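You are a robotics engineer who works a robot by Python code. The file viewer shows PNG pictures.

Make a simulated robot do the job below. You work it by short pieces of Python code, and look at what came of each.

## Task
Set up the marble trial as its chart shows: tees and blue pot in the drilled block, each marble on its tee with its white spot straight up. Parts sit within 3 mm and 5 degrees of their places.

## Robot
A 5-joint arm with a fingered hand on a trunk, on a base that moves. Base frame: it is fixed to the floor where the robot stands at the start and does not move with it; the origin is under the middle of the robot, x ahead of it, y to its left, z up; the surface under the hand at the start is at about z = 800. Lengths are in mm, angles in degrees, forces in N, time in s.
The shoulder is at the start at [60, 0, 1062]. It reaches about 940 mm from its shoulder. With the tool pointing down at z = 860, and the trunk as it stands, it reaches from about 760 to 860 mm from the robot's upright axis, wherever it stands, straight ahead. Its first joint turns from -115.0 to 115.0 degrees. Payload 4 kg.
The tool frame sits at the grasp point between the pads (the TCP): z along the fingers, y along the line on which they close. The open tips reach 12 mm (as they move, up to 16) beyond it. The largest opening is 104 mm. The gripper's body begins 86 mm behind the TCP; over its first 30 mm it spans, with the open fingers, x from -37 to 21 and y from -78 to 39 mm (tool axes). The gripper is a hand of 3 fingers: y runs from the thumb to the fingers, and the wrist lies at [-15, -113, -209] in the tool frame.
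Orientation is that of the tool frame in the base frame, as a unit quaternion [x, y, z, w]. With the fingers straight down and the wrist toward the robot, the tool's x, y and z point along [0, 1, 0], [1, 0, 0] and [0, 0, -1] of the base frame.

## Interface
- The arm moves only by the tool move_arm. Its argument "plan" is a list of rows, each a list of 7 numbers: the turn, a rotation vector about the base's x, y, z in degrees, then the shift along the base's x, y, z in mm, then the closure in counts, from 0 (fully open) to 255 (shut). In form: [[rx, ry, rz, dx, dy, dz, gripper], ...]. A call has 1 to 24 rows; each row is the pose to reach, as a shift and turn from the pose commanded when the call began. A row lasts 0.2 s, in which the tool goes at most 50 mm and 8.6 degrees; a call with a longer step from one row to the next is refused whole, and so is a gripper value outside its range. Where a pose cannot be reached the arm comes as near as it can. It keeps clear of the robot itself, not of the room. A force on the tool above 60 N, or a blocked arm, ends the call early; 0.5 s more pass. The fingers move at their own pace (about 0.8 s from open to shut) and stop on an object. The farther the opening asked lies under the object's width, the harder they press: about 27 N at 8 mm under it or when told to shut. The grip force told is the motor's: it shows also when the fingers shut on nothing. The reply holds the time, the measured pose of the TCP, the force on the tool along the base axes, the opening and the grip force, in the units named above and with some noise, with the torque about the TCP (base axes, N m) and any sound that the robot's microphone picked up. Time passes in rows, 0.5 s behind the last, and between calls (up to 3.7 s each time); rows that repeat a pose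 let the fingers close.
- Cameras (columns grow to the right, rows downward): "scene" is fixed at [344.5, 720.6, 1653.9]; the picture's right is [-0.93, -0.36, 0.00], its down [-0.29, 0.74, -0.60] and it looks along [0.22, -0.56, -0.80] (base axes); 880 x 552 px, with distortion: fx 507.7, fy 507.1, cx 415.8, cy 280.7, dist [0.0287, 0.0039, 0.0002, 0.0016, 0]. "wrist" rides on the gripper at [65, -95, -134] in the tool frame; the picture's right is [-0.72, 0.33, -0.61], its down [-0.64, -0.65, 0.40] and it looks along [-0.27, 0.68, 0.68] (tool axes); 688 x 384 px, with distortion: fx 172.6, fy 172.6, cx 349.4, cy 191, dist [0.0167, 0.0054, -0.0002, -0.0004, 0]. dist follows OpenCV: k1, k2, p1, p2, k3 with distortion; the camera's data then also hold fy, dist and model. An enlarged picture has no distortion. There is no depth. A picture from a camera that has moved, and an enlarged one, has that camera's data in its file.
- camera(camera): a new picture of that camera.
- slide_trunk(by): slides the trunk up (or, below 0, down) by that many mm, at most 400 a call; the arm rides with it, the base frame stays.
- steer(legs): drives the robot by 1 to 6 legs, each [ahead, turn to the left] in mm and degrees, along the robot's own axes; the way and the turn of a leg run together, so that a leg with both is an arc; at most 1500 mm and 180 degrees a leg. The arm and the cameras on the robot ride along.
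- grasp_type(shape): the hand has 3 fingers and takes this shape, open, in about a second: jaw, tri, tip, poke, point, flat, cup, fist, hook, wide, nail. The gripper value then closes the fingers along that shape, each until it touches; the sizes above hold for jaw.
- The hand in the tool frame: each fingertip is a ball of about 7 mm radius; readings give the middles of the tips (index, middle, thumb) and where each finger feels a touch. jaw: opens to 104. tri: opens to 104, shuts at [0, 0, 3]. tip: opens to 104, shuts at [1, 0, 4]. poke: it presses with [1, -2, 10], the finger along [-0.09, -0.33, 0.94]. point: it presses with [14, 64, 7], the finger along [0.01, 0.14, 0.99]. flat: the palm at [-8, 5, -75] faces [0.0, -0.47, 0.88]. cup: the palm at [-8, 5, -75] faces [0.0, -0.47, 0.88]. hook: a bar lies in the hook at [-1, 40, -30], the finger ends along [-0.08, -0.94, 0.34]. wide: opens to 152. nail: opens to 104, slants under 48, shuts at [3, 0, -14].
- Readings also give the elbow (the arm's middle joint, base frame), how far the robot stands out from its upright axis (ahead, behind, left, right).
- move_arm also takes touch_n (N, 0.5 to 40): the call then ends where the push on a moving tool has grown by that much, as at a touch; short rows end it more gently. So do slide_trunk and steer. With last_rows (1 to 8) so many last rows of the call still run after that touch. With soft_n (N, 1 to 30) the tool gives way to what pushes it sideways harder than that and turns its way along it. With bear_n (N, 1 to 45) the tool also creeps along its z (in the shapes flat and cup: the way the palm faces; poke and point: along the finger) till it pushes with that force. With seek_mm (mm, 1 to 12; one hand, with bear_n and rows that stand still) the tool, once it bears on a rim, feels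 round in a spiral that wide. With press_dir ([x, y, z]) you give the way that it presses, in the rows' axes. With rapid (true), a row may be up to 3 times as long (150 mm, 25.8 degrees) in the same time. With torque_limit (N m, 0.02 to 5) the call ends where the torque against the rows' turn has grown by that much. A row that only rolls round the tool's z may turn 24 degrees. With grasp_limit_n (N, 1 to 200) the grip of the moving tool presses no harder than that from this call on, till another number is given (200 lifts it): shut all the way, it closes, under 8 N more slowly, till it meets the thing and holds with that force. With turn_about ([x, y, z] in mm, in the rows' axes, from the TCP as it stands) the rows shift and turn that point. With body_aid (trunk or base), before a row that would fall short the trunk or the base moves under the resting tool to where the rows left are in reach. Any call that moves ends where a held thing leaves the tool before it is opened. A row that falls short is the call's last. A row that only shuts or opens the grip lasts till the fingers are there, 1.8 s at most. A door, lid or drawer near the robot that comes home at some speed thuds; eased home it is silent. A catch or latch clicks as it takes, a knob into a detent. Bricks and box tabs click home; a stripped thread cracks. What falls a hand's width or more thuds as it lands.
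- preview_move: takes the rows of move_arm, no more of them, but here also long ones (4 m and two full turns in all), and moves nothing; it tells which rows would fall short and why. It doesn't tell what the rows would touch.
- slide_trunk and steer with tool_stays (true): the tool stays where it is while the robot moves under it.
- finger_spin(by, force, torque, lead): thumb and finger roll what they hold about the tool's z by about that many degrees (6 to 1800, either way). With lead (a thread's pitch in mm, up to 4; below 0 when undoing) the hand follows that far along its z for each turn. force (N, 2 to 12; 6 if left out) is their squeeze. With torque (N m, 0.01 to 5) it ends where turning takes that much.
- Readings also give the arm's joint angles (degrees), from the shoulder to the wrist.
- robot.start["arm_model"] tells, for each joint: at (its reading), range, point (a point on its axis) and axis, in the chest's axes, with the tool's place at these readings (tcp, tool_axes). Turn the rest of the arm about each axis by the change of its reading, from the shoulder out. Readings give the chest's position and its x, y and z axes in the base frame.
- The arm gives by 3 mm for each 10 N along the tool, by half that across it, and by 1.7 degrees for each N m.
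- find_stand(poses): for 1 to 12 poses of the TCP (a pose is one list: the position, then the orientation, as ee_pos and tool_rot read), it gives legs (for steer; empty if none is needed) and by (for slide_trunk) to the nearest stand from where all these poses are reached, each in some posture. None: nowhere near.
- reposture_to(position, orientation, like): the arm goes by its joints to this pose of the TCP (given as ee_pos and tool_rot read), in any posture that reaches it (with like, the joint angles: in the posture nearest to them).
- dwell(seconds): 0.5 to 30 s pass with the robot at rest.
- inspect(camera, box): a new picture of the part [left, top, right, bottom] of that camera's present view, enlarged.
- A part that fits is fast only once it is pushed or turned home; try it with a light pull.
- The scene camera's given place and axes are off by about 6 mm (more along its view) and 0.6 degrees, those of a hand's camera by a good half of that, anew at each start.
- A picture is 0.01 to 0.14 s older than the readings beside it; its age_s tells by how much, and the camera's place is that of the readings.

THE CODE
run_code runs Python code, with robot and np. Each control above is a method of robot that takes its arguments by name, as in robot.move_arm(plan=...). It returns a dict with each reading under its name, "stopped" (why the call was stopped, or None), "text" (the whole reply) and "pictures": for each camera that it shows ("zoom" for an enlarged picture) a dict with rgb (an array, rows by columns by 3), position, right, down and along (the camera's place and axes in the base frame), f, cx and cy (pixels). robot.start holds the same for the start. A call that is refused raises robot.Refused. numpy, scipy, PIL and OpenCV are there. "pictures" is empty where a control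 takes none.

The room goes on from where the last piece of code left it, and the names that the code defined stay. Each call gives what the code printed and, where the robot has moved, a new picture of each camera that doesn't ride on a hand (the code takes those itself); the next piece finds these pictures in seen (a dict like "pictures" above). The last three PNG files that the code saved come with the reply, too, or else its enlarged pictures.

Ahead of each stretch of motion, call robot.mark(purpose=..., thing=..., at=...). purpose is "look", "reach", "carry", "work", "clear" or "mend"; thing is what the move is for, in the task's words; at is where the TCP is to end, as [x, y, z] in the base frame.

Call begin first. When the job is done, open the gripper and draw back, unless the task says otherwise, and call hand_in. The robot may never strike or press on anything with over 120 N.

Request:
begin()

```text
The code runs in /workdir/runs/start0.
time_s: 0.0
ee_pos: [577.8, -347.8, 1019.3]
tool_rot: [0.886, 0.464, -0.003, 0.002]
wrist_force: [-0.2, 0.4, -0.3]
ft_torque: [0.0, -0.01, 0.02]
opening: 103.2
grasp_force: 0.0
shape: jaw
fingertips: [[5.4, 58.3, 2.1], [-11.0, 59.0, 4.4], [-0.2, -58.7, 2.0]]
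joint angles: [35.2, 24.8, 0.0, 91.8, 0.0, 26.4, -0.7]
elbow: [205.2, -102.1, 1351.2]
trunk travel left (down, up): [-575.0, 415.0]
robot x, y, heading: [0.9, 1.1, -0.1]
stands out: [641.0, 286.0, 326.0, 407.0]
chest position: [-0.7, -0.5, 1061.5]
chest axes: [[1.0, 0.0, 0.0], [0.0, 1.0, 0.0], [0.0, 0.0, 1.0]]
at 0 s; pictures: scene
```

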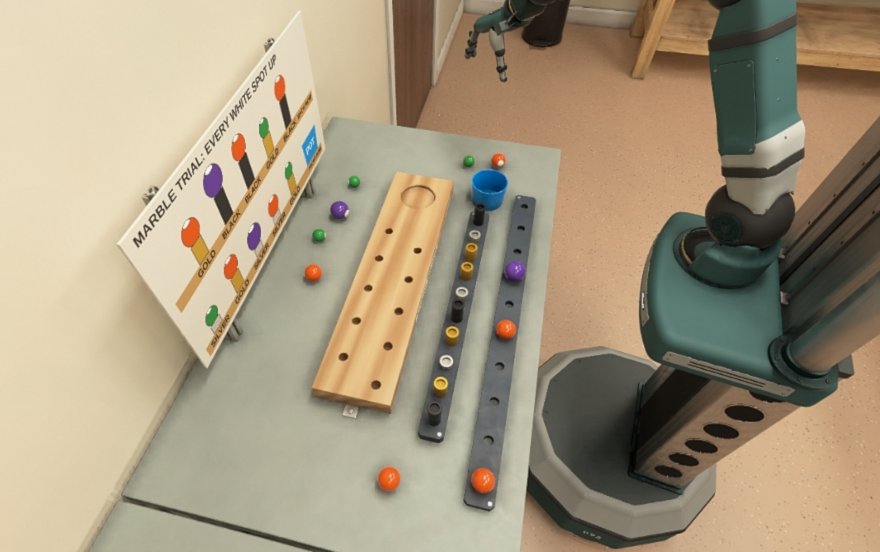

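```python
import json
print({k:(v if k!='pictures' else list(v.keys())) for k,v in robot.start.items()})
from PIL import Image
def zoom(cam, box, name=None):
    r=robot.inspect(camera=cam, box=box)
    p=r['pictures']['zoom']
    if name: Image.fromarray(np.asarray(p['rgb']).astype(np.uint8)).save(name)
    return p
p=zoom('scene',[110,0,350,380],'a.png'); print({k:v for k,v in p.items() if k!='rgb'}, p['rgb'].shape)
p=zoom('scene',[290,130,570,330],'b.png')
p=zoom('scene',[290,320,570,520],'c.png')
```

```text
{'stopped': None, 'text': 'time_s: 0.0\nee_pos: [577.8, -347.8, 1019.3]\ntool_rot: [0.886, 0.464, -0.003, 0.002]\nwrist_force: [-0.2, 0.4, -0.3]\nft_torque: [0.0, -0.01, 0.02]\nopening: 103.2\ngrasp_force: 0.0\nshape: jaw\nfingertips: [[5.4, 58.3, 2.1], [-11.0, 59.0, 4.4], [-0.2, -58.7, 2.0]]\njoint angles: [35.2, 24.8, 0.0, 91.8, 0.0, 26.4, -0.7]\nelbow: [205.2, -102.1, 1351.2]\ntrunk travel left (down, up): [-575.0, 415.0]\nrobot x, y, heading: [0.9, 1.1, -0.1]\nstands out: [641.0, 286.0, 326.0, 407.0]\nchest position: [-0.7, -0.5, 1061.5]\nchest axes: [[1.0, 0.0, 0.0], [0.0, 1.0, 0.0], [0.0, 0.0, 1.0]]', 'time_s': 0.0, 'ee_pos': [577.8, -347.8, 1019.3], 'tool_rot': [0.886, 0.464, -0.003, 0.002], 'wrist_force': [-0.2, 0.4, -0.3], 'ft_torque': [0.0, -0.01, 0.02], 'opening': 103.2, 'grasp_force': 0.0, 'shape': 'jaw', 'fingertips': [[5.4, 58.3, 2.1], [-11.0, 59.0, 4.4], [-0.2, -58.7, 2.0]], 'joint angles': [35.2, 24.8, 0.0, 91.8, 0.0, 26.4, -0.7], 'elbow': [205.2, -102.1, 1351.2], 'trunk travel left (down, up)': [-575.0, 415.0], 'robot x, y, heading': [0.9, 1.1, -0.1], 'stands out': [641.0, 286.0, 326.0, 407.0], 'chest position': [-0.7, -0.5, 1061.5], 'chest axes': [[1.0, 0.0, 0.0], [0.0, 1.0, 0.0], [0.0, 0.0, 1.0]], 'pictures': ['scene', 'wrist'], 'arm_model': {'at':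 [35.18, 24.81, 0.0, 91.83, 0.0, 26.36, -0.66], 'range': [[-112.0, 112.0], [-18.0, 155.0], [0.0, 0.0], [2.0, 147.0], [0.0, 0.0], [-115.0, 115.0], [-172.0, 172.0]], 'point': [[60.0, 0.0, -99.9], [60.0, 0.0, 0.1], [94.9, -24.6, 92.5], [204.1, -101.6, 292.4], [300.7, -169.7, 275.0], [476.9, -293.9, 166.8], [511.3, -318.2, 110.9]], 'axis': [[0.0, 0.0, -1.0], [0.5762, 0.8173, 0.0], [0.0, 0.0, 0.0], [0.5762, 0.8173, 0.0], [0.0, 0.0, 0.0], [0.5762, 0.8173, 0.0], [0.4919, -0.3468, -0.7986]], 'slides': [False, False, False, False, False, False, False], 'tcp': [578.0, -347.2, -42.5], 'tool_axes': [[0.5686, 0.8226, -0.0069], [0.8226, -0.5687, 0.0], [-0.0039, -0.0057, -1.0]]}}
{'position': array([ 344.5,  720.6, 1653.9]), 'right': array([-0.933 , -0.3599,  0.    ]), 'down': array([-0.2874,  0.745 , -0.602 ]), 'along': array([ 0.2166, -0.5617, -0.7985]), 'f': 736.8, 'cx': 658.9, 'cy': 404.2, 'age_s': 0.068} (548, 880, 3)
at 0 s; pictures: a.png, b.png, c.png
```

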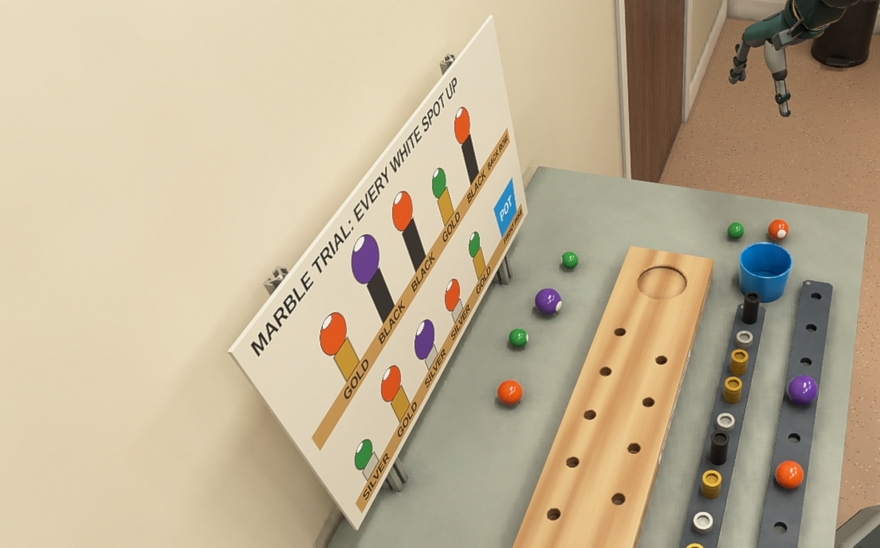

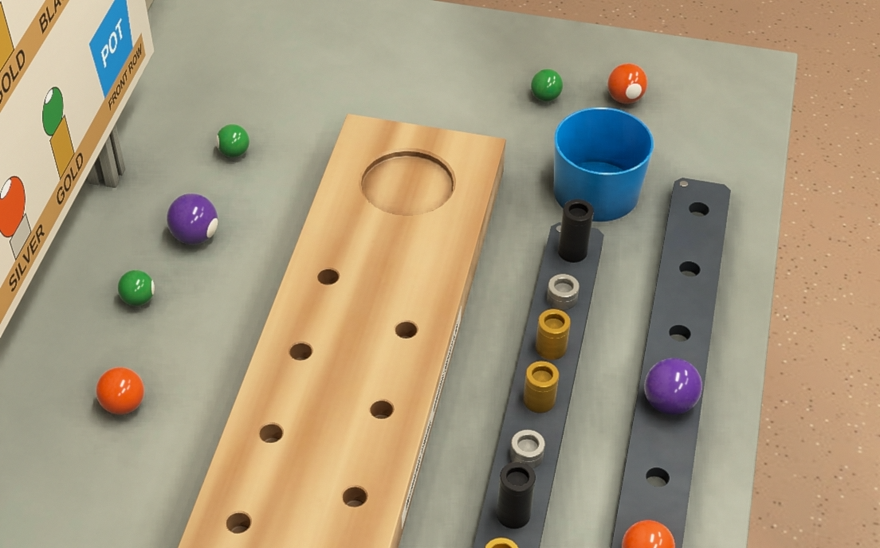

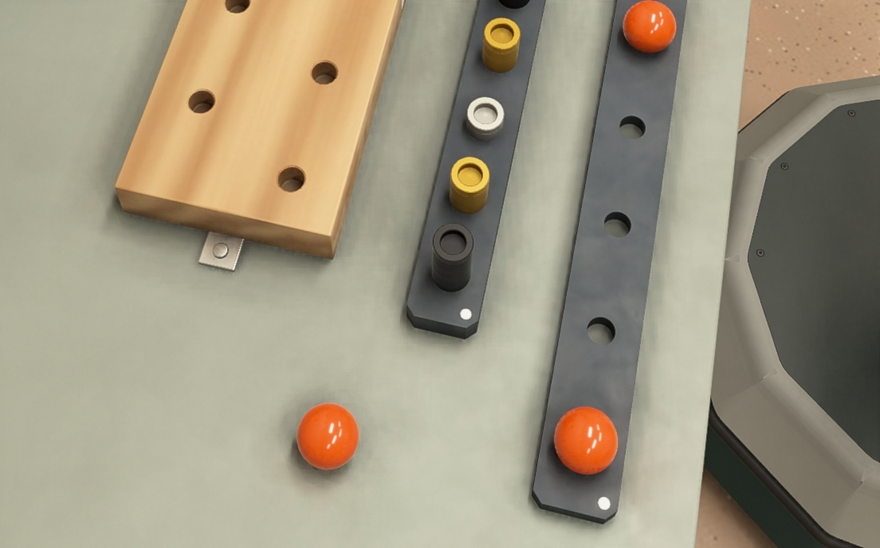

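```python
def save(p,name): Image.fromarray(np.asarray(p['rgb']).astype(np.uint8)).save(name)
r=robot.camera(camera='wrist'); w=r['pictures']['wrist']; print({k:v for k,v in w.items() if k!='rgb'})
Image.fromarray(w['rgb']).resize((1376,768),Image.LANCZOS).save('w.png')
p=zoom('scene',[160,190,340,370],'a.png')
p=zoom('scene',[190,50,340,220],'b.png')
print({k:v for k,v in robot.start['pictures']['scene'].items() if k!='rgb'})
```

```text
{'position': array([ 538.2, -237.8, 1154.1]), 'right': array([-0.1374, -0.7739,  0.6182]), 'down': array([-0.9028, -0.1589, -0.3996]), 'along': array([ 0.4074, -0.613 , -0.6769]), 'f': 172.6, 'cx': 349.4, 'cy': 191.0, 'fy': 172.6, 'dist': array([ 0.0167,  0.0054, -0.0002, -0.0004,  0.    ]), 'model': 'radial', 'age_s': 0.052}
{'position': array([ 344.5,  720.6, 1653.9]), 'right': array([-0.933 , -0.3599,  0.    ]), 'down': array([-0.2874,  0.745 , -0.602 ]), 'along': array([ 0.2166, -0.5617, -0.7985]), 'f': 507.7, 'cx': 415.8, 'cy': 280.7, 'fy': 507.1, 'dist': array([0.0287, 0.0039, 0.0002, 0.0016, 0.    ]), 'model': 'radial', 'age_s': 0.068}
at 0 s; pictures: w.png, a.png, b.png
```

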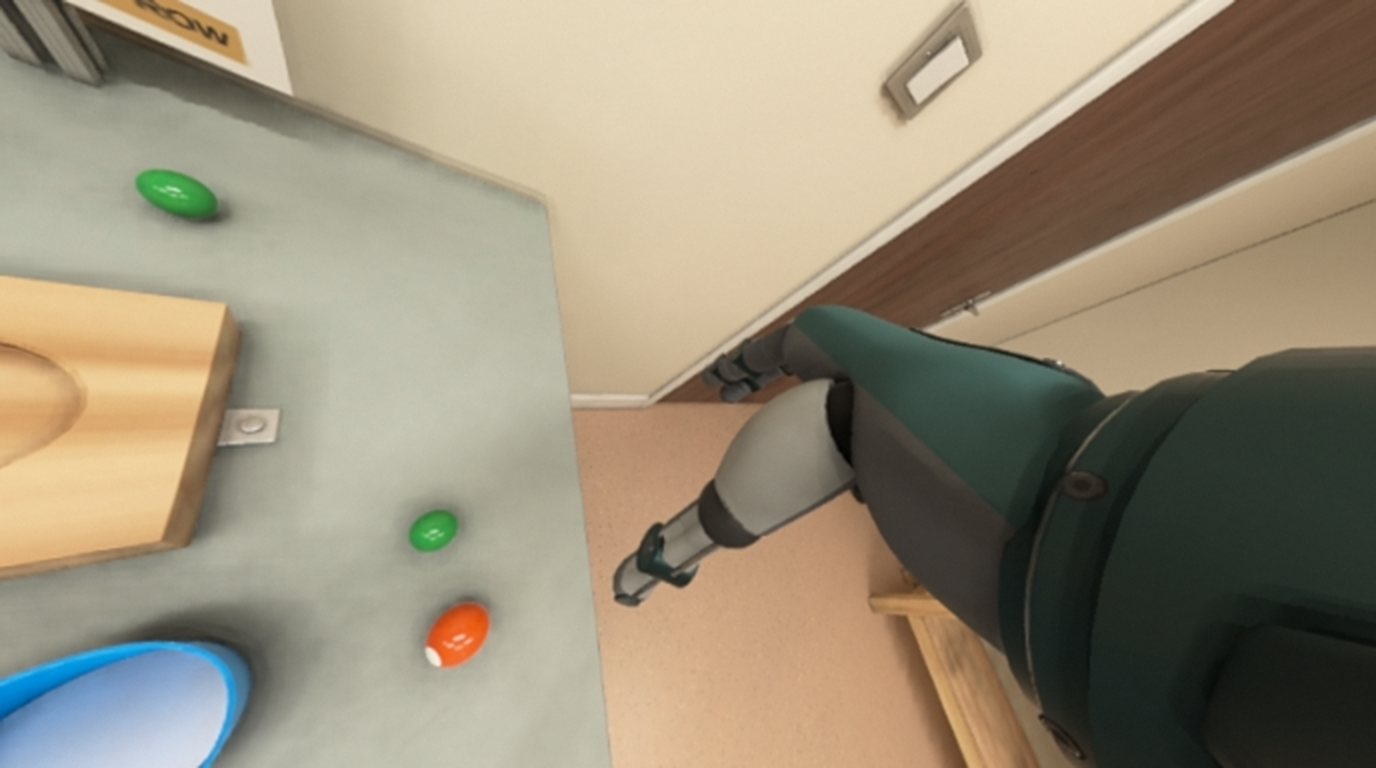

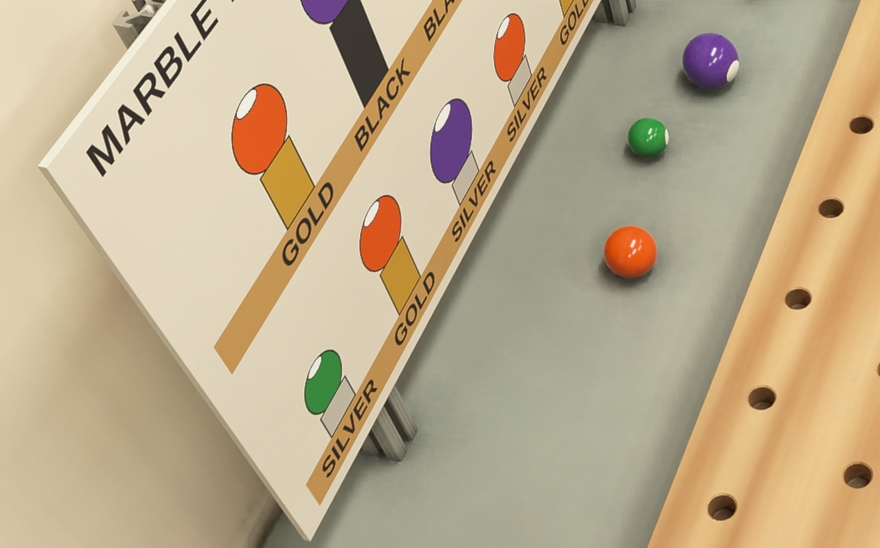

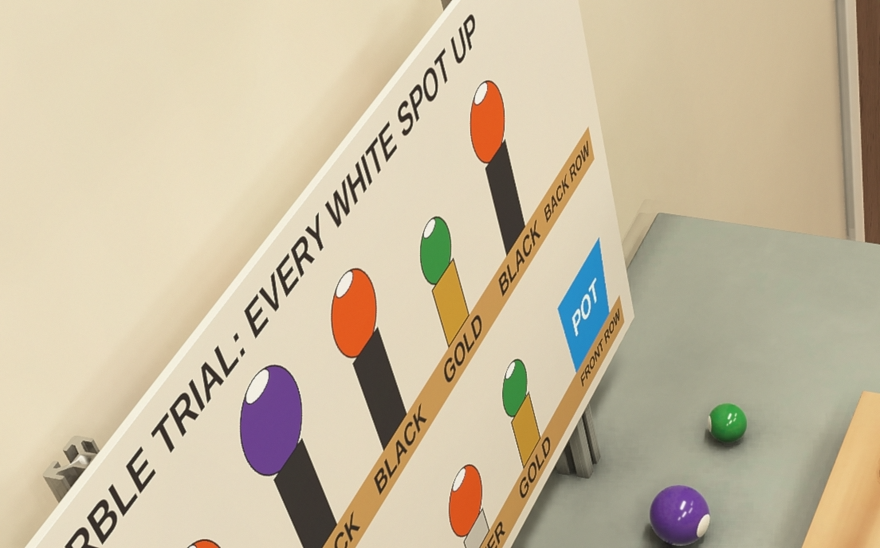

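```python
import cv2
from scipy.spatial.transform import Rotation as Rot
np.set_printoptions(precision=2,suppress=True,linewidth=160)
def camR(p):
    M=np.array([p['right'],p['down'],p['along']],float).T
    U,_,Vt=np.linalg.svd(M); return U@Vt
def ray(p,uv):
    uv=np.atleast_2d(np.array(uv,float))
    K=np.array([[p['f'],0,p['cx']],[0,p.get('fy',p['f']),p['cy']],[0,0,1]])
    if 'dist' in p:
        n=cv2.undistortPointsIter(uv[:,None,:],K,np.array(p['dist'],float),None,None,(3,50,1e-9))[:,0]
    else: n=(uv-[p['cx'],p['cy']])/p['f']
    d=np.c_[n,np.ones(len(n))]@camR(p).T
    return d/np.linalg.norm(d,axis=1)[:,None]
def onz(p,uv,z):
    d=ray(p,uv); o=np.array(p['position'],float)
    return o+d*((z-o[2])/d[:,2])[:,None]
def proj(p,X):
    X=np.atleast_2d(np.array(X,float)); c=(X-np.array(p['position']))@camR(p)
    K=np.array([[p['f'],0,p['cx']],[0,p.get('fy',p['f']),p['cy']],[0,0,1]])
    return cv2.projectPoints(c,np.zeros(3),np.zeros(3),K,np.array(p.get('dist',np.zeros(5)),float))[0][:,0]
S0=robot.start['pictures']['scene']
mpx={'g1':(354,182),'g2':(319,236),'g3':(469,161),'p1':(340,210),'p2':(515,270),'o1':(313,272),'o2':(499,161),'o3':(506,329),'o4':(483,481),'o5':(389,479)}
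for k,v in mpx.items(): print(k,onz(S0,v,815))
print('holes',onz(S0,[(343,357),(356,321),(368,288),(379,258),(389,231),(376,385),(388,346),(399,311),(408,280),(417,251),(418,196)],825))
print('tees',onz(S0,[(434,410),(440,383),(446,361),(452,333),(458,305),(462,292),(467,267),(471,248),(475,235),(480,208)],835))
print('table',onz(S0,[(560,149),(523,550),(333,118),(124,497)],800))
tiles=[]
for k,(u,v) in mpx.items():
    p=zoom('scene',[u-30,v-30,u+30,v+30])
    c=proj(p,onz(S0,(u,v),815))[0].astype(int)
    print(k,p['f'],p['rgb'].shape,c)
    t=p['rgb'][max(0,c[1]-130):c[1]+130,max(0,c[0]-130):c[0]+130].copy()
    t=cv2.resize(t,(300,300)); cv2.putText(t,k,(5,25),0,0.9,(255,255,255),2); tiles.append(t)
Image.fromarray(np.vstack([np.hstack(tiles[:5]),np.hstack(tiles[5:])])).save('m.png')
```

```text
g1 [[819.73 -95.27 815.  ]]
g2 [[816.9   91.86 815.  ]]
g3 [[ 583.21 -269.11  815.  ]]
p1 [[809.29   2.45 815.  ]]
p2 [[388.01  29.3  815.  ]]
o1 [[781.35 186.72 815.  ]]
o2 [[ 513.02 -295.88  815.  ]]
o3 [[367.93 176.86 815.  ]]
o4 [[329.27 464.17 815.  ]]
o5 [[469.6  515.37 815.  ]]
holes [[630.89 349.42 825.  ]
 [641.94 269.98 825.  ]
 [652.94 189.62 825.  ]
 [663.72 109.38 825.  ]
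 [674.1   30.5  825.  ]
 [551.88 378.64 825.  ]
 [562.83 298.5  825.  ]
 [573.3  218.72 825.  ]
 [584.92 141.61 825.  ]
 [595.65  62.3  825.  ]
 [653.96 -95.88 825.  ]]
tees [[439.35 389.34 835.  ]
 [446.35 338.9  835.  ]
 [450.58 294.34 835.  ]
 [459.22 234.77 835.  ]
 [468.59 170.37 835.  ]
 [470.97 137.81 835.  ]
 [480.98  73.58 835.  ]
 [488.73  21.28 835.  ]
 [491.76 -17.29 835.  ]
 [505.46 -99.97 835.  ]]
table [[ 380.97 -416.07  800.  ]
 [ 245.78  532.79  800.  ]
 [ 993.35 -324.18  800.  ]
 [ 852.3   684.94  800.  ]]
g1 4649.8 (548, 880, 3) [440 273]
g2 4637.1 (548, 880, 3) [439 274]
g3 4649.8 (548, 880, 3) [440 274]
p1 4637.1 (548, 880, 3) [440 274]
p2 4637.1 (548, 880, 3) [440 273]
o1 4637.1 (548, 880, 3) [439 274]
o2 4649.8 (548, 880, 3) [440 274]
o3 4637.1 (548, 880, 3) [440 273]
o4 4682.0 (548, 880, 3) [440 274]
o5 4701.5 (548, 880, 3) [439 274]
at 0 s; pictures: m.png
```

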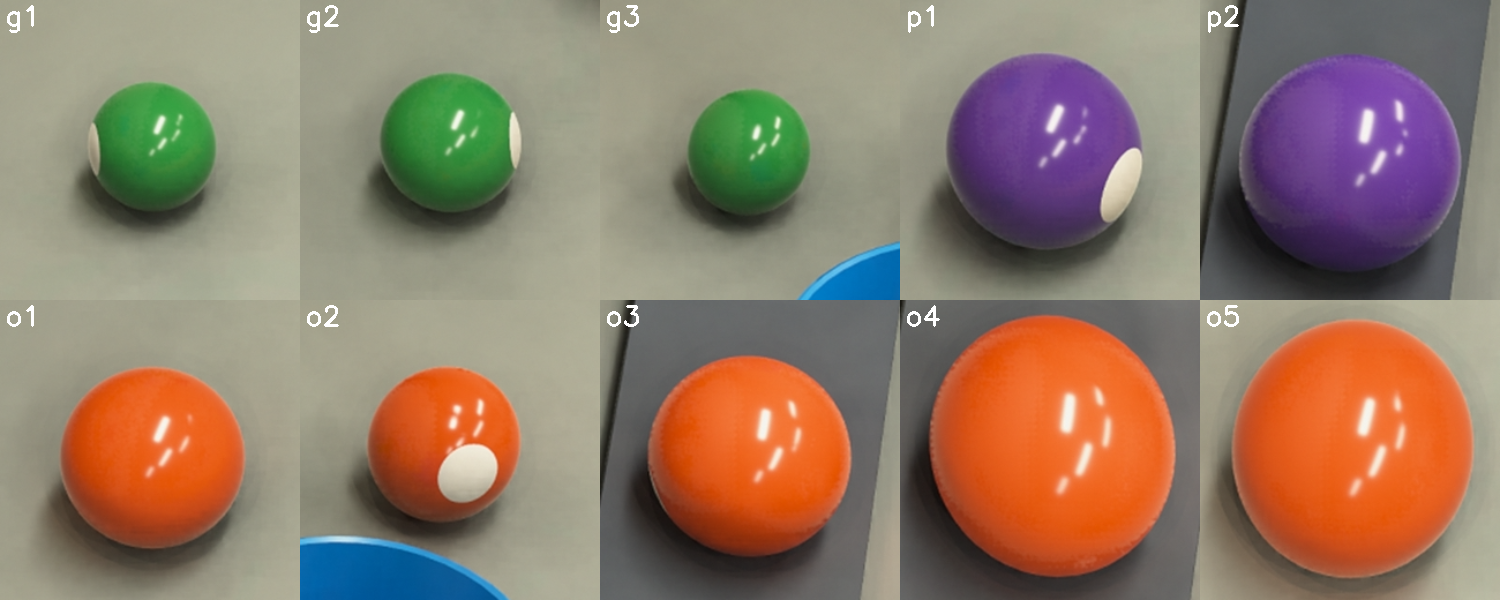

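```python
import time
Z={}
Z['t1']=zoom('scene',[380,350,500,442],'a.png')
Z['t2']=zoom('scene',[400,260,520,352],'b.png')
Z['t3']=zoom('scene',[400,150,540,260],'c.png')
for k,p in Z.items(): print(k,p['f'],p['cx'],p['cy'])
```

```text
t1 3033.2 295.9 -413.9
t2 3025.1 177.2 123.4
t3 2531.8 170.4 651.3
at 0 s; pictures: a.png, b.png, c.png
```

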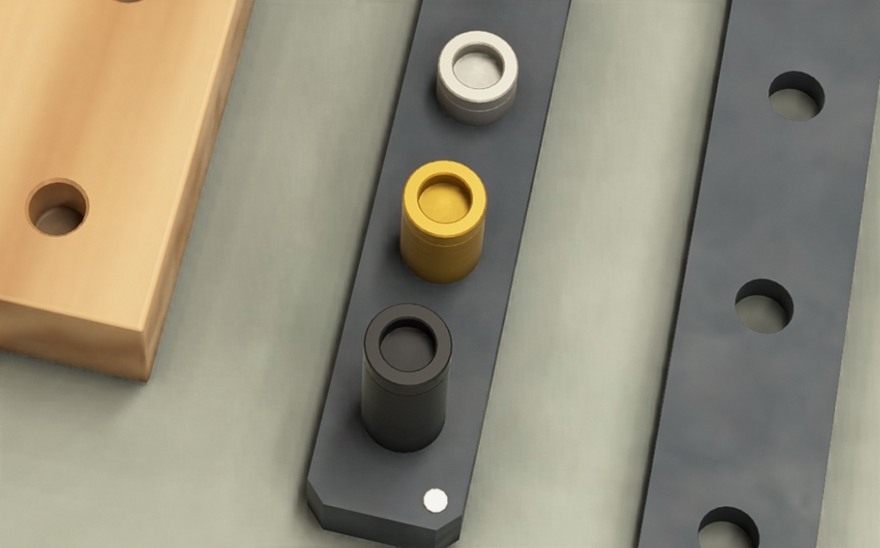

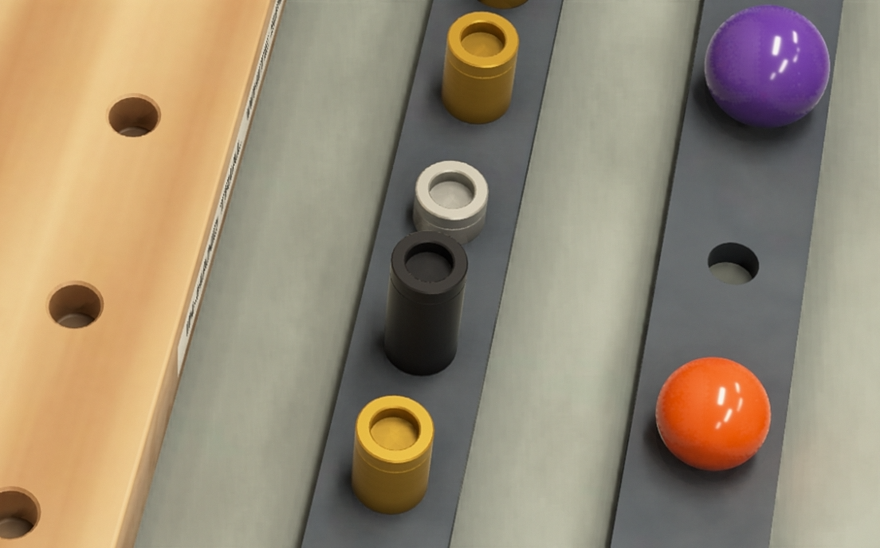

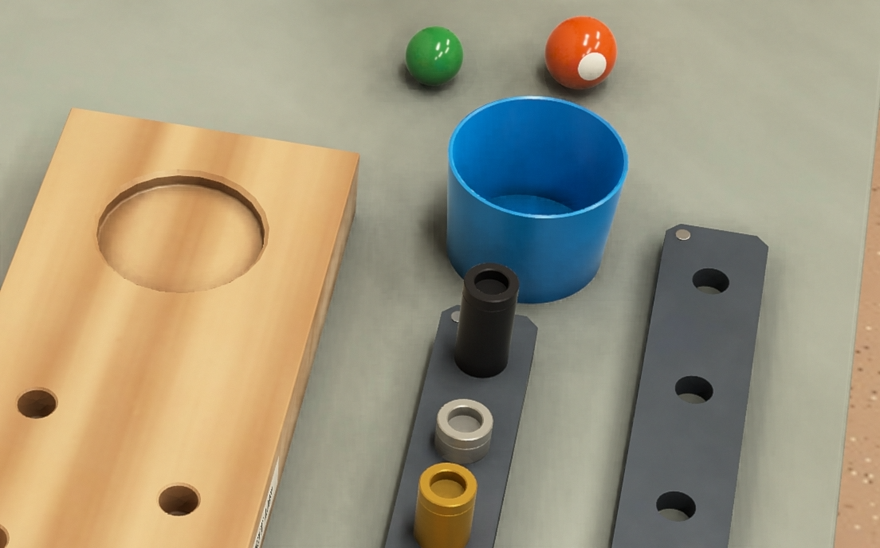

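```python
p=zoom('scene',[385,235,465,325])
cs=onz(S0,[(453.3,181),(391.5,406)],830)
print(cs)
a=proj(p,cs); print(a)
img=p['rgb']
M=cv2.getRotationMatrix2D((440,274),np.degrees(np.arctan2(a[0,1]-a[1,1],a[0,0]-a[1,0])),1.0)
im2=cv2.warpAffine(img,M,(880,548),flags=cv2.INTER_CUBIC)
Image.fromarray(cv2.resize(im2[240:320,100:780],(1360,640),interpolation=cv2.INTER_CUBIC)).save('a.png')
AM=robot.start['arm_model']
def rotv(ax,deg):
    ax=np.array(ax,float); return Rot.from_rotvec(ax/np.linalg.norm(ax)*np.radians(deg)).as_matrix()
JI=[0,1,3,5,6]
def fk_chest(q):
    R=np.eye(3); t=np.zeros(3); pts=[]
    for j,i in enumerate(JI):
        pt=np.array(AM['point'][i]); Ri=rotv(AM['axis'][i],q[j]-AM['at'][i])
        pts.append(R@pt+t)
        t=R@(pt-Ri@pt)+t; R=R@Ri
    return R@np.array(AM['tcp'])+t, R@np.array(AM['tool_axes']).T, np.array(pts)
print(fk_chest([0,0,0,0,0])); print(fk_chest([0,0,90,53,0]))
```

```text
[[ 591.93 -168.89  830.  ]
 [ 510.17  406.78  830.  ]]
[[ 611.8  -328.66]
 [ 235.99 1040.77]]
(array([ 95.27,  15.11, 929.42]), array([[ 0. , -0.8,  0.6],
       [ 1. ,  0. , -0. ],
       [-0. ,  0.6,  0.8]]), array([[ 60.  ,   0.  , -99.9 ],
       [ 60.  ,   0.  ,   0.1 ],
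       [ 97.39,  -0.01, 339.41],
       [ 60.  ,   0.01, 694.06],
       [ 60.01,  -0.03, 764.05]]))
(array([565.52,  15.08, 167.6 ]), array([[ 0.,  1.,  0.],
       [ 1., -0.,  0.],
       [ 0.,  0., -1.]]), array([[ 60.  ,   0.  , -99.9 ],
       [ 60.  ,   0.  ,   0.1 ],
       [ 97.39,  -0.01, 339.41],
       [452.04,  -0.01, 376.79],
       [494.16,  -0.06, 320.89]]))
at 0 s; pictures: a.png
```

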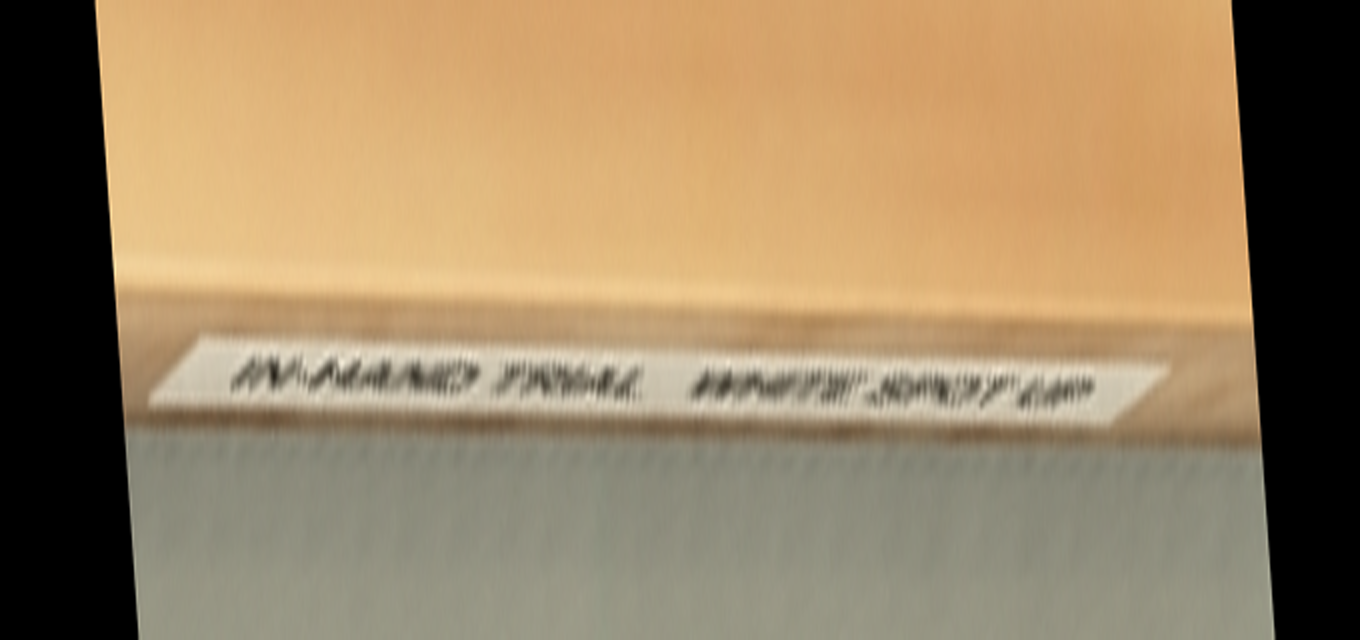

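```python
from scipy.ndimage import map_coordinates, gaussian_filter
from scipy.optimize import least_squares
def zoom_at(cam,p0,X,half,name=None):
    u,v=proj(p0,X)[0]; H,W=p0['rgb'].shape[:2]
    hw=half; hh=half*H/W
    u=np.clip(u,hw,W-hw); v=np.clip(v,hh,H-hh)
    return zoom(cam,[int(round(u-hw)),int(round(v-hh)),int(round(u+hw)),int(round(v+hh))],name)
def edge_pts(p,uv,nrm,search,sig=1.0,minmag=4):
    key='_g%g'%sig
    if key not in p: p[key]=gaussian_filter(np.asarray(p['rgb'],float),(sig,sig,0))
    im=p[key]; ts=np.arange(-search,search+.01,0.25)
    P=uv[:,None,:]+nrm[:,None,:]*ts[None,:,None]
    val=np.stack([map_coordinates(im[...,c],[P[...,1],P[...,0]],order=1,mode='nearest') for c in range(3)],-1)
    g=np.linalg.norm(val[:,4:]-val[:,:-4],axis=-1); t2=ts[2:-2]
    i=g.argmax(1); m=g[np.arange(len(g)),i]
    w=np.clip(g-0.7*m[:,None],0,None)*(np.abs(t2[None]-t2[i][:,None])<2.5)
    t=(w*t2).sum(1)/(w.sum(1)+1e-9)
    H,W=im.shape[:2]; E=uv+nrm*t[:,None]
    ok=(m>minmag)&(i>0)&(i<len(t2)-1)&(E[:,0]>2)&(E[:,0]<W-3)&(E[:,1]>2)&(E[:,1]<H-3)
    return E,ok
def circ(C,r,n=120,a0=0,a1=360):
    a=np.radians(np.linspace(a0,a1,n,endpoint=False)); return np.array(C,float)+r*np.c_[np.cos(a),np.sin(a),0*a]
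def fit_circle(p,C,r,search=(8,4,2.5),fixr=False,a0=0,a1=360):
    C=np.array(C,float)
    for s in search:
        uv=proj(p,circ(C,r,120,a0,a1)); n=proj(p,circ(C,r+.1,120,a0,a1))-uv; n/=np.linalg.norm(n,axis=1)[:,None]
        E,ok=edge_pts(p,uv,n,s); Q=onz(p,E[ok],C[2])[:,:2]
        f=lambda x:np.linalg.norm(Q-x[:2],axis=1)-(r if fixr else x[2])
        o=least_squares(f,[C[0],C[1],r],loss='cauchy',f_scale=0.15)
        C[:2]=o.x[:2]; r=r if fixr else o.x[2]
    res=np.abs(f(o.x)); return C,r,float((res<0.25).sum()/120)
def sph_outline(p,C,r,n=120):
    o=np.array(p['position']); d=np.array(C)-o; D=np.linalg.norm(d); d/=D
    e1=np.cross(d,[0,0,1.]); e1/=np.linalg.norm(e1); e2=np.cross(d,e1)
    a=np.linspace(0,2*np.pi,n,endpoint=False); s=r/D
    return o+ (d*np.sqrt(1-s*s)+s*(np.cos(a)[:,None]*e1+np.sin(a)[:,None]*e2))*np.sqrt(D*D-r*r)
def draw(p,curves,col=(255,0,255),img=None):
    im=np.ascontiguousarray(np.asarray(p['rgb']).astype(np.uint8)).copy() if img is None else img
    for c in curves:
        for u,v in proj(p,c)[::3]:
            if abs(u)<5000 and abs(v)<5000: cv2.circle(im,(int(round(u)),int(round(v))),0,col,-1)
    return im
def crop(im,c,h,size=300):
    M=np.array([[size/(2*h),0,size/2-c[0]*size/(2*h)],[0,size/(2*h),size/2-c[1]*size/(2*h)]])
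    return cv2.warpAffine(im,M,(size,size),flags=cv2.INTER_CUBIC)
def sheet(tiles,n,name):
    tiles=list(tiles)
    while len(tiles)%n: tiles.append(tiles[0]*0)
    Image.fromarray(np.vstack([np.hstack(tiles[i:i+n]) for i in range(0,len(tiles),n)])).save(name)
hpx={'B1':(343,357),'B2':(356,321),'B3':(368,288),'B4':(379,258),'B5':(389,231),'F1':(376,385),'F2':(388,346),'F3':(399,311),'F4':(408,280),'F5':(417,251)}
SH={}; tiles=[]
for k,uv in hpx.items():
    C=onz(S0,uv,830)[0]; p=zoom_at('scene',S0,C,73)
    C,r,q=fit_circle(p,C,9,search=(10,5,2.5)); SH[k]=(C,r,p); print(k,C,round(r,2),q)
    tiles.append(crop(draw(p,[circ(C,r)]),proj(p,C)[0],45,250))
sheet(tiles,5,'a.png')
```

```text
B1 [629.19 351.02 830.  ] 8.52 1.0
B2 [639.86 272.18 830.  ] 8.52 1.0
B3 [650.61 193.17 830.  ] 8.51 1.0
B4 [661.32 114.2  830.  ] 8.51 1.0
B5 [672.03  35.23 830.  ] 8.47 1.0
F1 [551.06 380.61 830.  ] 8.52 1.0
F2 [561.71 301.72 830.  ] 8.56 0.9583333333333334
F3 [572.4  222.78 830.  ] 8.52 0.9583333333333334
F4 [583.11 143.81 830.  ] 8.49 1.0
F5 [593.86  64.78 830.  ] 8.47 0.9916666666666667
at 0 s; pictures: a.png
```

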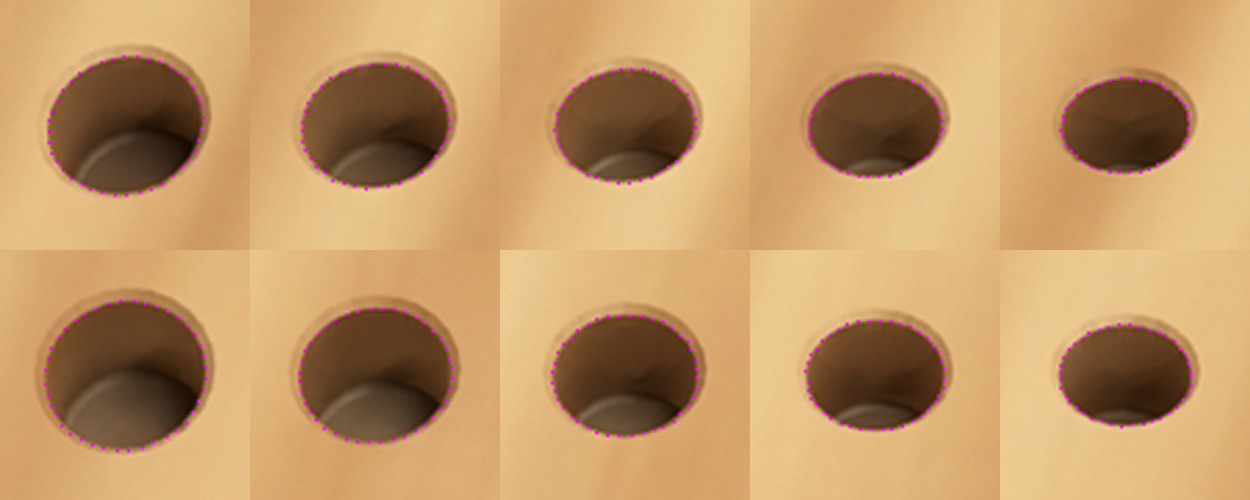

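```python
tpx=[(434,410),(440,383),(446,361),(452,333),(458,305),(462,292),(467,267),(471,248),(475,235),(480,208)]
tcol=['black','gold','silver','gold','black','silver','gold','gold','silver','black']
th0={'black':46,'gold':30,'silver':14}
ST={}; tiles=[]
zr=816
for i,uv in enumerate(tpx):
    z=zr+th0[tcol[i]]
    C=onz(S0,uv,z)[0]; p=zoom_at('scene',S0,C,73)
    best=None
    for dx in (-2,0,2):
        for dy in (-3,0,3):
            C1,r1,q1=fit_circle(p,C+[dx,dy,0],8,search=(5,3,2.5))
            if 7<r1<9 and (best is None or q1>best[2]): best=(C1,r1,q1)
    C1,r1,q1=best
    C2,r2,q2=fit_circle(p,C1,12,search=(3,2.5))
    ST[i]=(C1,r1,p); print(i,tcol[i],C1,round(r1,2),round(q1,2),C2,round(r2,2),round(q2,2))
    tiles.append(crop(draw(p,[circ(C1,r1),circ(C2,r2),circ([C2[0],C2[1],zr],r2)]),proj(p,C1-[0,0,th0[tcol[i]]/2])[0],85,300))
sheet(tiles,5,'a.png')
```

```text
0 black [436.73 396.42 862.  ] 8.09 1.0 [436.88 395.87 862.  ] 12.03 0.68
1 gold [443.69 343.95 846.  ] 8.03 0.98 [443.73 343.69 846.  ] 11.87 0.96
2 silver [450.8  291.55 830.  ] 7.99 0.97 [450.82 291.31 830.  ] 11.96 0.96
3 gold [457.95 238.92 846.  ] 7.92 1.0 [458.  238.6 846. ] 11.95 0.9
4 black [465.02 186.05 862.  ] 7.79 0.83 [465.09 186.02 862.  ] 12.23 0.68
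5 silver [472.1  133.98 830.  ] 7.82 0.98 [472.13 133.8  830.  ] 12.07 0.97
6 gold [479.27  81.08 846.  ] 7.74 1.0 [479.28  80.91 846.  ] 12.1 0.95
7 gold [486.43  28.49 846.  ] 7.69 1.0 [486.46  28.36 846.  ] 12.15 0.94
8 silver [493.42 -23.74 830.  ] 7.63 0.97 [493.46 -23.85 830.  ] 12.18 1.0
9 black [500.77 -77.02 862.  ] 7.57 0.99 [500.81 -76.96 862.  ] 12.21 0.85
at 0 s; pictures: a.png
```

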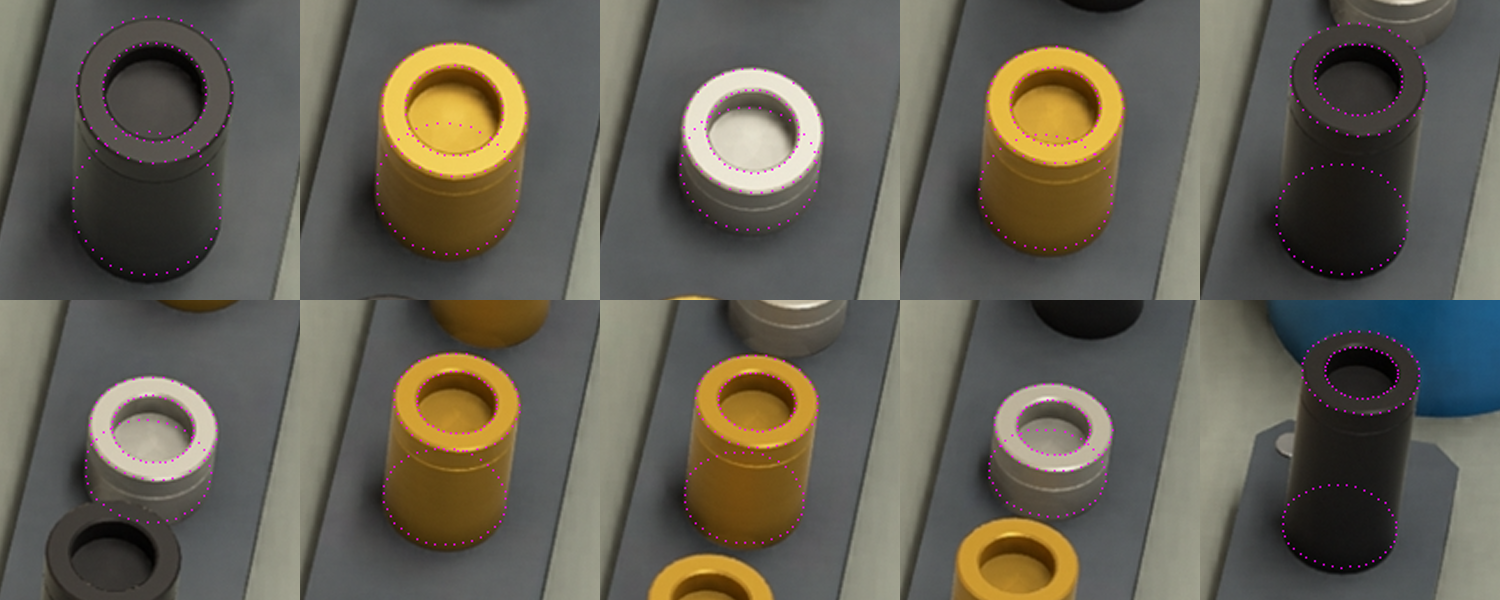

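```python
def fit_sphere(p,C,r,search=(10,5,2.5),mode='z',n=120):
    # mode 'z': centre height known -> radius free ; mode 'r': radius known -> depth free
    C=np.array(C,float); o=np.array(p['position'],float)
    for s in search:
        uv=proj(p,sph_outline(p,C,r,n)); nn=proj(p,sph_outline(p,C,r+.1,n))-uv; nn/=np.linalg.norm(nn,axis=1)[:,None]
        E,ok=edge_pts(p,uv,nn,s); D=ray(p,E[ok])
        def f(x):
            c=np.array([x[0],x[1],C[2]]) if mode=='z' else x
            rr=x[2] if mode=='z' else r
            return np.linalg.norm(np.cross(D,c-o),axis=1)-rr
        so=least_squares(f,[C[0],C[1],r] if mode=='z' else C,loss='cauchy',f_scale=0.12)
        if mode=='z': C[:2]=so.x[:2]; r=so.x[2]
        else: C=so.x.copy()
    return C,r,float((np.abs(f(so.x))<0.25).sum()/n)
def spot_circle(C,r,s,ang,n=90):
    s=np.array(s,float)/np.linalg.norm(s); e1=np.cross(s,[0.3,0.2,0.9]); e1/=np.linalg.norm(e1); e2=np.cross(s,e1)
    a=np.linspace(0,2*np.pi,n,endpoint=False); g=np.radians(ang)
    return np.array(C)+r*(s*np.cos(g)+np.sin(g)*(np.cos(a)[:,None]*e1+np.sin(a)[:,None]*e2))
def hit_sphere(p,uv,C,r):
    D=ray(p,uv); o=np.array(p['position'],float); b=D@(C-o); q=b*b-(np.sum((C-o)**2)-r*r)
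    t=b-np.sqrt(np.clip(q,0,None)); N=(o+D*t[:,None]-C); return N/np.linalg.norm(N,axis=1)[:,None], q>0
R0={'g':14,'o':17.5,'p':21}
SM={}; tiles=[]
for k,uv in mpx.items():
    r=R0[k[0]]; z=800+r+(6 if k in('p2','o3','o4') else 0)
    C=onz(S0,uv,z)[0]; p=zoom_at('scene',S0,C,73)
    C,r,q=fit_sphere(p,C,r); SM[k]=(C,r,p); print(k,C,round(r,2),round(q,2))
    tiles.append(crop(draw(p,[sph_outline(p,C,r)]),proj(p,C)[0],85,250))
sheet(tiles,5,'a.png')
p=Z['t3']
Cp=onz(p,(538,156),855)[0]; Cp,rp,q=fit_circle(p,Cp,38,search=(8,3,2)); print('pot top',Cp,rp,q)
Cb,rb,q=fit_circle(p,[Cp[0],Cp[1],800],rp,search=(12,5,2.5),a0=30,a1=150,fixr=True); print('pot bottom',Cb,rb,q)
Cr=onz(p,(182,234),830)[0]; Cr,rr,q=fit_circle(p,Cr,38,search=(5,3,2)); print('recess',Cr,rr,q)
Image.fromarray(cv2.resize(draw(p,[circ(Cp,rp,360),circ(Cb,rb,360),circ(Cr,rr,360)])[60:330,60:660],None,fx=2,fy=2)).save('b.png')
```

```text
g1 [820.73 -97.78 814.  ] 14.44 0.79
g2 [818.63  89.18 814.  ] 14.48 0.82
g3 [ 583.74 -269.68  814.  ] 14.36 0.74
p1 [807.01   8.42 821.  ] 21.07 0.94
p2 [386.91  41.84 827.  ] 21.38 0.95
o1 [778.9  189.87 817.5 ] 17.79 0.97
o2 [ 514.72 -294.41  817.5 ] 17.7 0.89
o3 [367.76 183.22 823.5 ] 18.08 1.0
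o4 [329.55 465.82 823.5 ] 18.08 1.0
o5 [469.35 515.54 817.5 ] 17.88 1.0
pot top [ 505.95 -171.27  855.  ] 39.54814900166132 0.9916666666666667
pot bottom [ 505.11 -170.31  800.  ] 39.54814900166132 0.35
recess [651.54 -88.16 830.  ] 39.07540294851536 0.8333333333333334
at 0 s; pictures: a.png, b.png
```

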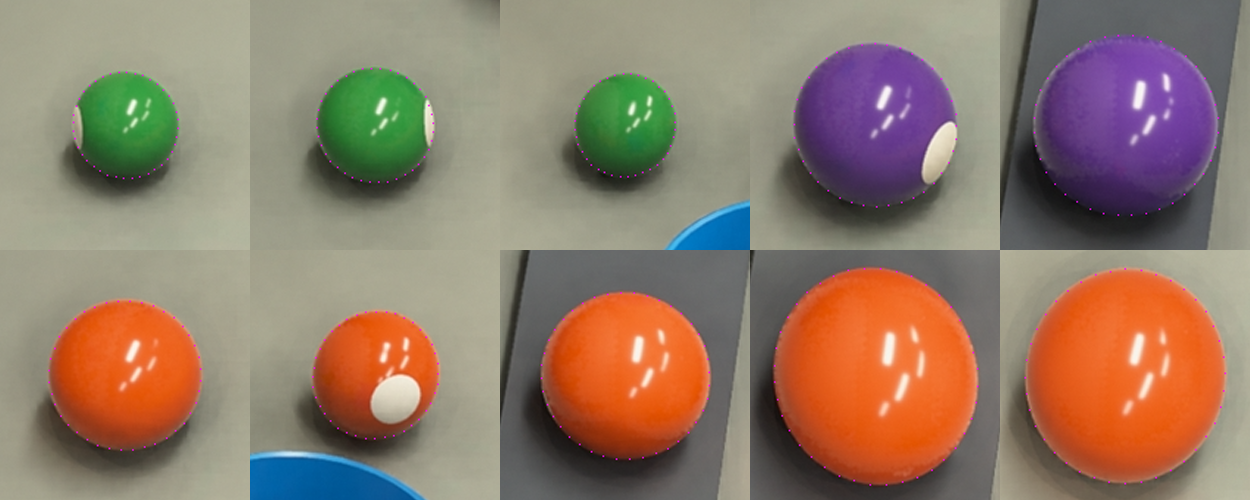

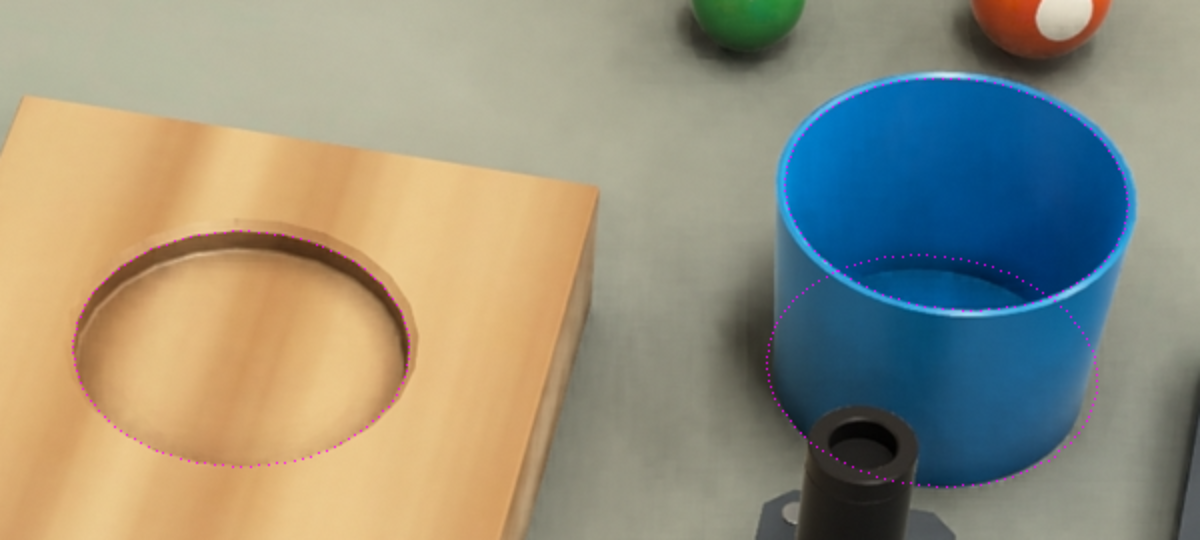

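```python
for i in range(4):
    r=robot.camera(camera='wrist'); w=r['pictures']['wrist']; print(w['position'],np.round(w['along']*1000,1),w['age_s'])
print(r.keys(), r['text'])
A_T=np.array([0,np.sin(np.radians(37)),np.cos(np.radians(37))])   # roll axis in the tool frame
P0,Rz0,pts0=fk_chest([0,0,0,0,0])
W_T=Rz0.T@(pts0[3]-P0); print('wrist pitch point in tool',W_T)
Rz0=np.array([[0,-np.cos(np.radians(37)),np.sin(np.radians(37))],[1,0,0],[0,np.sin(np.radians(37)),np.cos(np.radians(37))]])
U_=pts0[2]-pts0[1]; F_=pts0[3]-pts0[2]
L1=np.hypot(U_[0],U_[2]); L2=np.hypot(F_[0],F_[2]); B1=np.degrees(np.arctan2(U_[0],U_[2])); B2=np.degrees(np.arctan2(F_[0],F_[2]))
def Rzd(a): a=np.radians(a); return np.array([[np.cos(a),-np.sin(a),0],[np.sin(a),np.cos(a),0],[0,0,1]])
def Ryd(a): a=np.radians(a); return np.array([[np.cos(a),0,np.sin(a)],[0,1,0],[-np.sin(a),0,np.cos(a)]])
STATE={'sh':np.array([60.,0,1062.]),'head':0.}
def orient(P,al,ro,g=(0,0,0),sh=None):
    """tool orientation with tool point g at P, roll axis pitched al from up, roll ro"""
    sh=STATE['sh'] if sh is None else sh
    R1=Ryd(al)@Rzd(ro)@Rz0
    v=R1@(np.array(g,float)-W_T); d=np.array(P[:2],float)-sh[:2]
    yaw=np.degrees(np.arctan2(d[1],d[0])-np.arcsin(v[1]/np.linalg.norm(d)))
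    return Rzd(yaw)@R1,yaw
def joints(P,al,ro,g=(0,0,0),sh=None):
    sh=STATE['sh'] if sh is None else sh
    R,yaw=orient(P,al,ro,g,sh); Wp=np.array(P,float)+R@(W_T-np.array(g,float))
    w=Rzd(-yaw)@(Wp-sh); D=np.hypot(w[0],w[2])
    c=(D*D-L1*L1-L2*L2)/(2*L1*L2)
    if abs(c)>1: return None
    e=np.arccos(c); u=np.degrees(np.arctan2(w[0],w[2])-np.arctan2(L2*np.sin(e),L1+L2*np.cos(e)))
    q2=u-B1; q4=np.degrees(e)+B1-B2
    return np.array([-(yaw-STATE['head']),q2,q4,al-q2-q4,ro])
LIM=np.array([[-112,112],[-18,155],[2,147],[-115,115],[-172,172]])
def margin(q): return -99 if q is None else float(min((q-LIM[:,0]).min(),(LIM[:,1]-q).min()))
print(joints([578,-347.2,1019.5],143,-0.66))
for P in [(437,396,850),(470,130,822),(500,-77,850),(387,42,827),(368,183,824),(629,351,870),(594,65,840),(820,-98,814),(820,89,814)]:
    print(P,joints(P,143,0),joints(P,143,0,sh=np.array([60,0,1262.])))
```

```text
[ 538.2 -237.8 1154.1] [ 407.4 -613.  -676.9] 0.052
[ 538.2 -237.8 1154.1] [ 407.4 -613.  -676.9] 0.052
[ 538.2 -237.8 1154.1] [ 407.4 -613.  -676.9] 0.052
[ 538.2 -237.8 1154.1] [ 407.4 -613.  -676.9] 0.052
dict_keys(['stopped', 'text', 'taken', 'pictures']) taken
wrist pitch point in tool [ -15.08 -113.48 -209.21]
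[35.18 24.8  91.82 26.38 -0.66]
(437, 396, 850) [-44.83  30.83 115.64  -3.47   0.  ] [-44.83  60.7  105.84 -23.55   0.  ]
(470, 130, 822) [-15.58  23.89 138.18 -19.06   0.  ] [-15.58  62.08 124.09 -43.17   0.  ]
(500, -77, 850) [ 11.86  20.35 135.37 -12.72   0.  ] [ 11.86  57.13 124.44 -38.57   0.  ]
(387, 42, 827) [ -4.7   14.81 156.09 -27.9    0.  ] [ -4.7   64.05 139.19 -60.24   0.  ]
(368, 183, 824) [-28.3   17.72 151.08 -25.79   0.  ] [-28.3   63.16 135.02 -55.19   0.  ]
(629, 351, 870) [-30.38  43.66  86.94  12.4    0.  ] [-30.38  67.95  78.67  -3.61   0.  ]
(594, 65, 840) [ -5.33  31.24 117.44  -5.67   0.  ] [ -5.33  61.83 106.65 -25.47   0.  ]
(820, -98, 814) [ 8.48 66.15 53.3  23.55  0.  ] [ 8.48 98.38 22.93 21.69  0.  ]
(820, 89, 814) [-5.55 65.89 53.81 23.3   0.  ] [-5.55 97.54 24.63 20.83  0.  ]
at 0 s; pictures: none, as the robot has not moved
```

```python
p=zoom('scene',[440,0,600,100],'a.png'); HZ0=p
Rt=Rot.from_quat(robot.start['tool_rot']).as_matrix(); Pt=np.array(robot.start['ee_pos'])
tips=Pt+np.array(robot.start['fingertips'])@Rt.T
im=draw(p,[sph_outline(p,t,7) for t in tips]); Image.fromarray(im).save('a.png')
w0=robot.start['pictures']['wrist']
p=zoom('wrist',[270,150,430,320]); HW0=p
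im=draw(p,[sph_outline(p,t,7,360) for t in tips]+[sph_outline(p,Pt+Rt@[0,0,0],14.5,360)]); Image.fromarray(im).save('b.png')
```

```text
at 0 s; pictures: a.png, b.png
```

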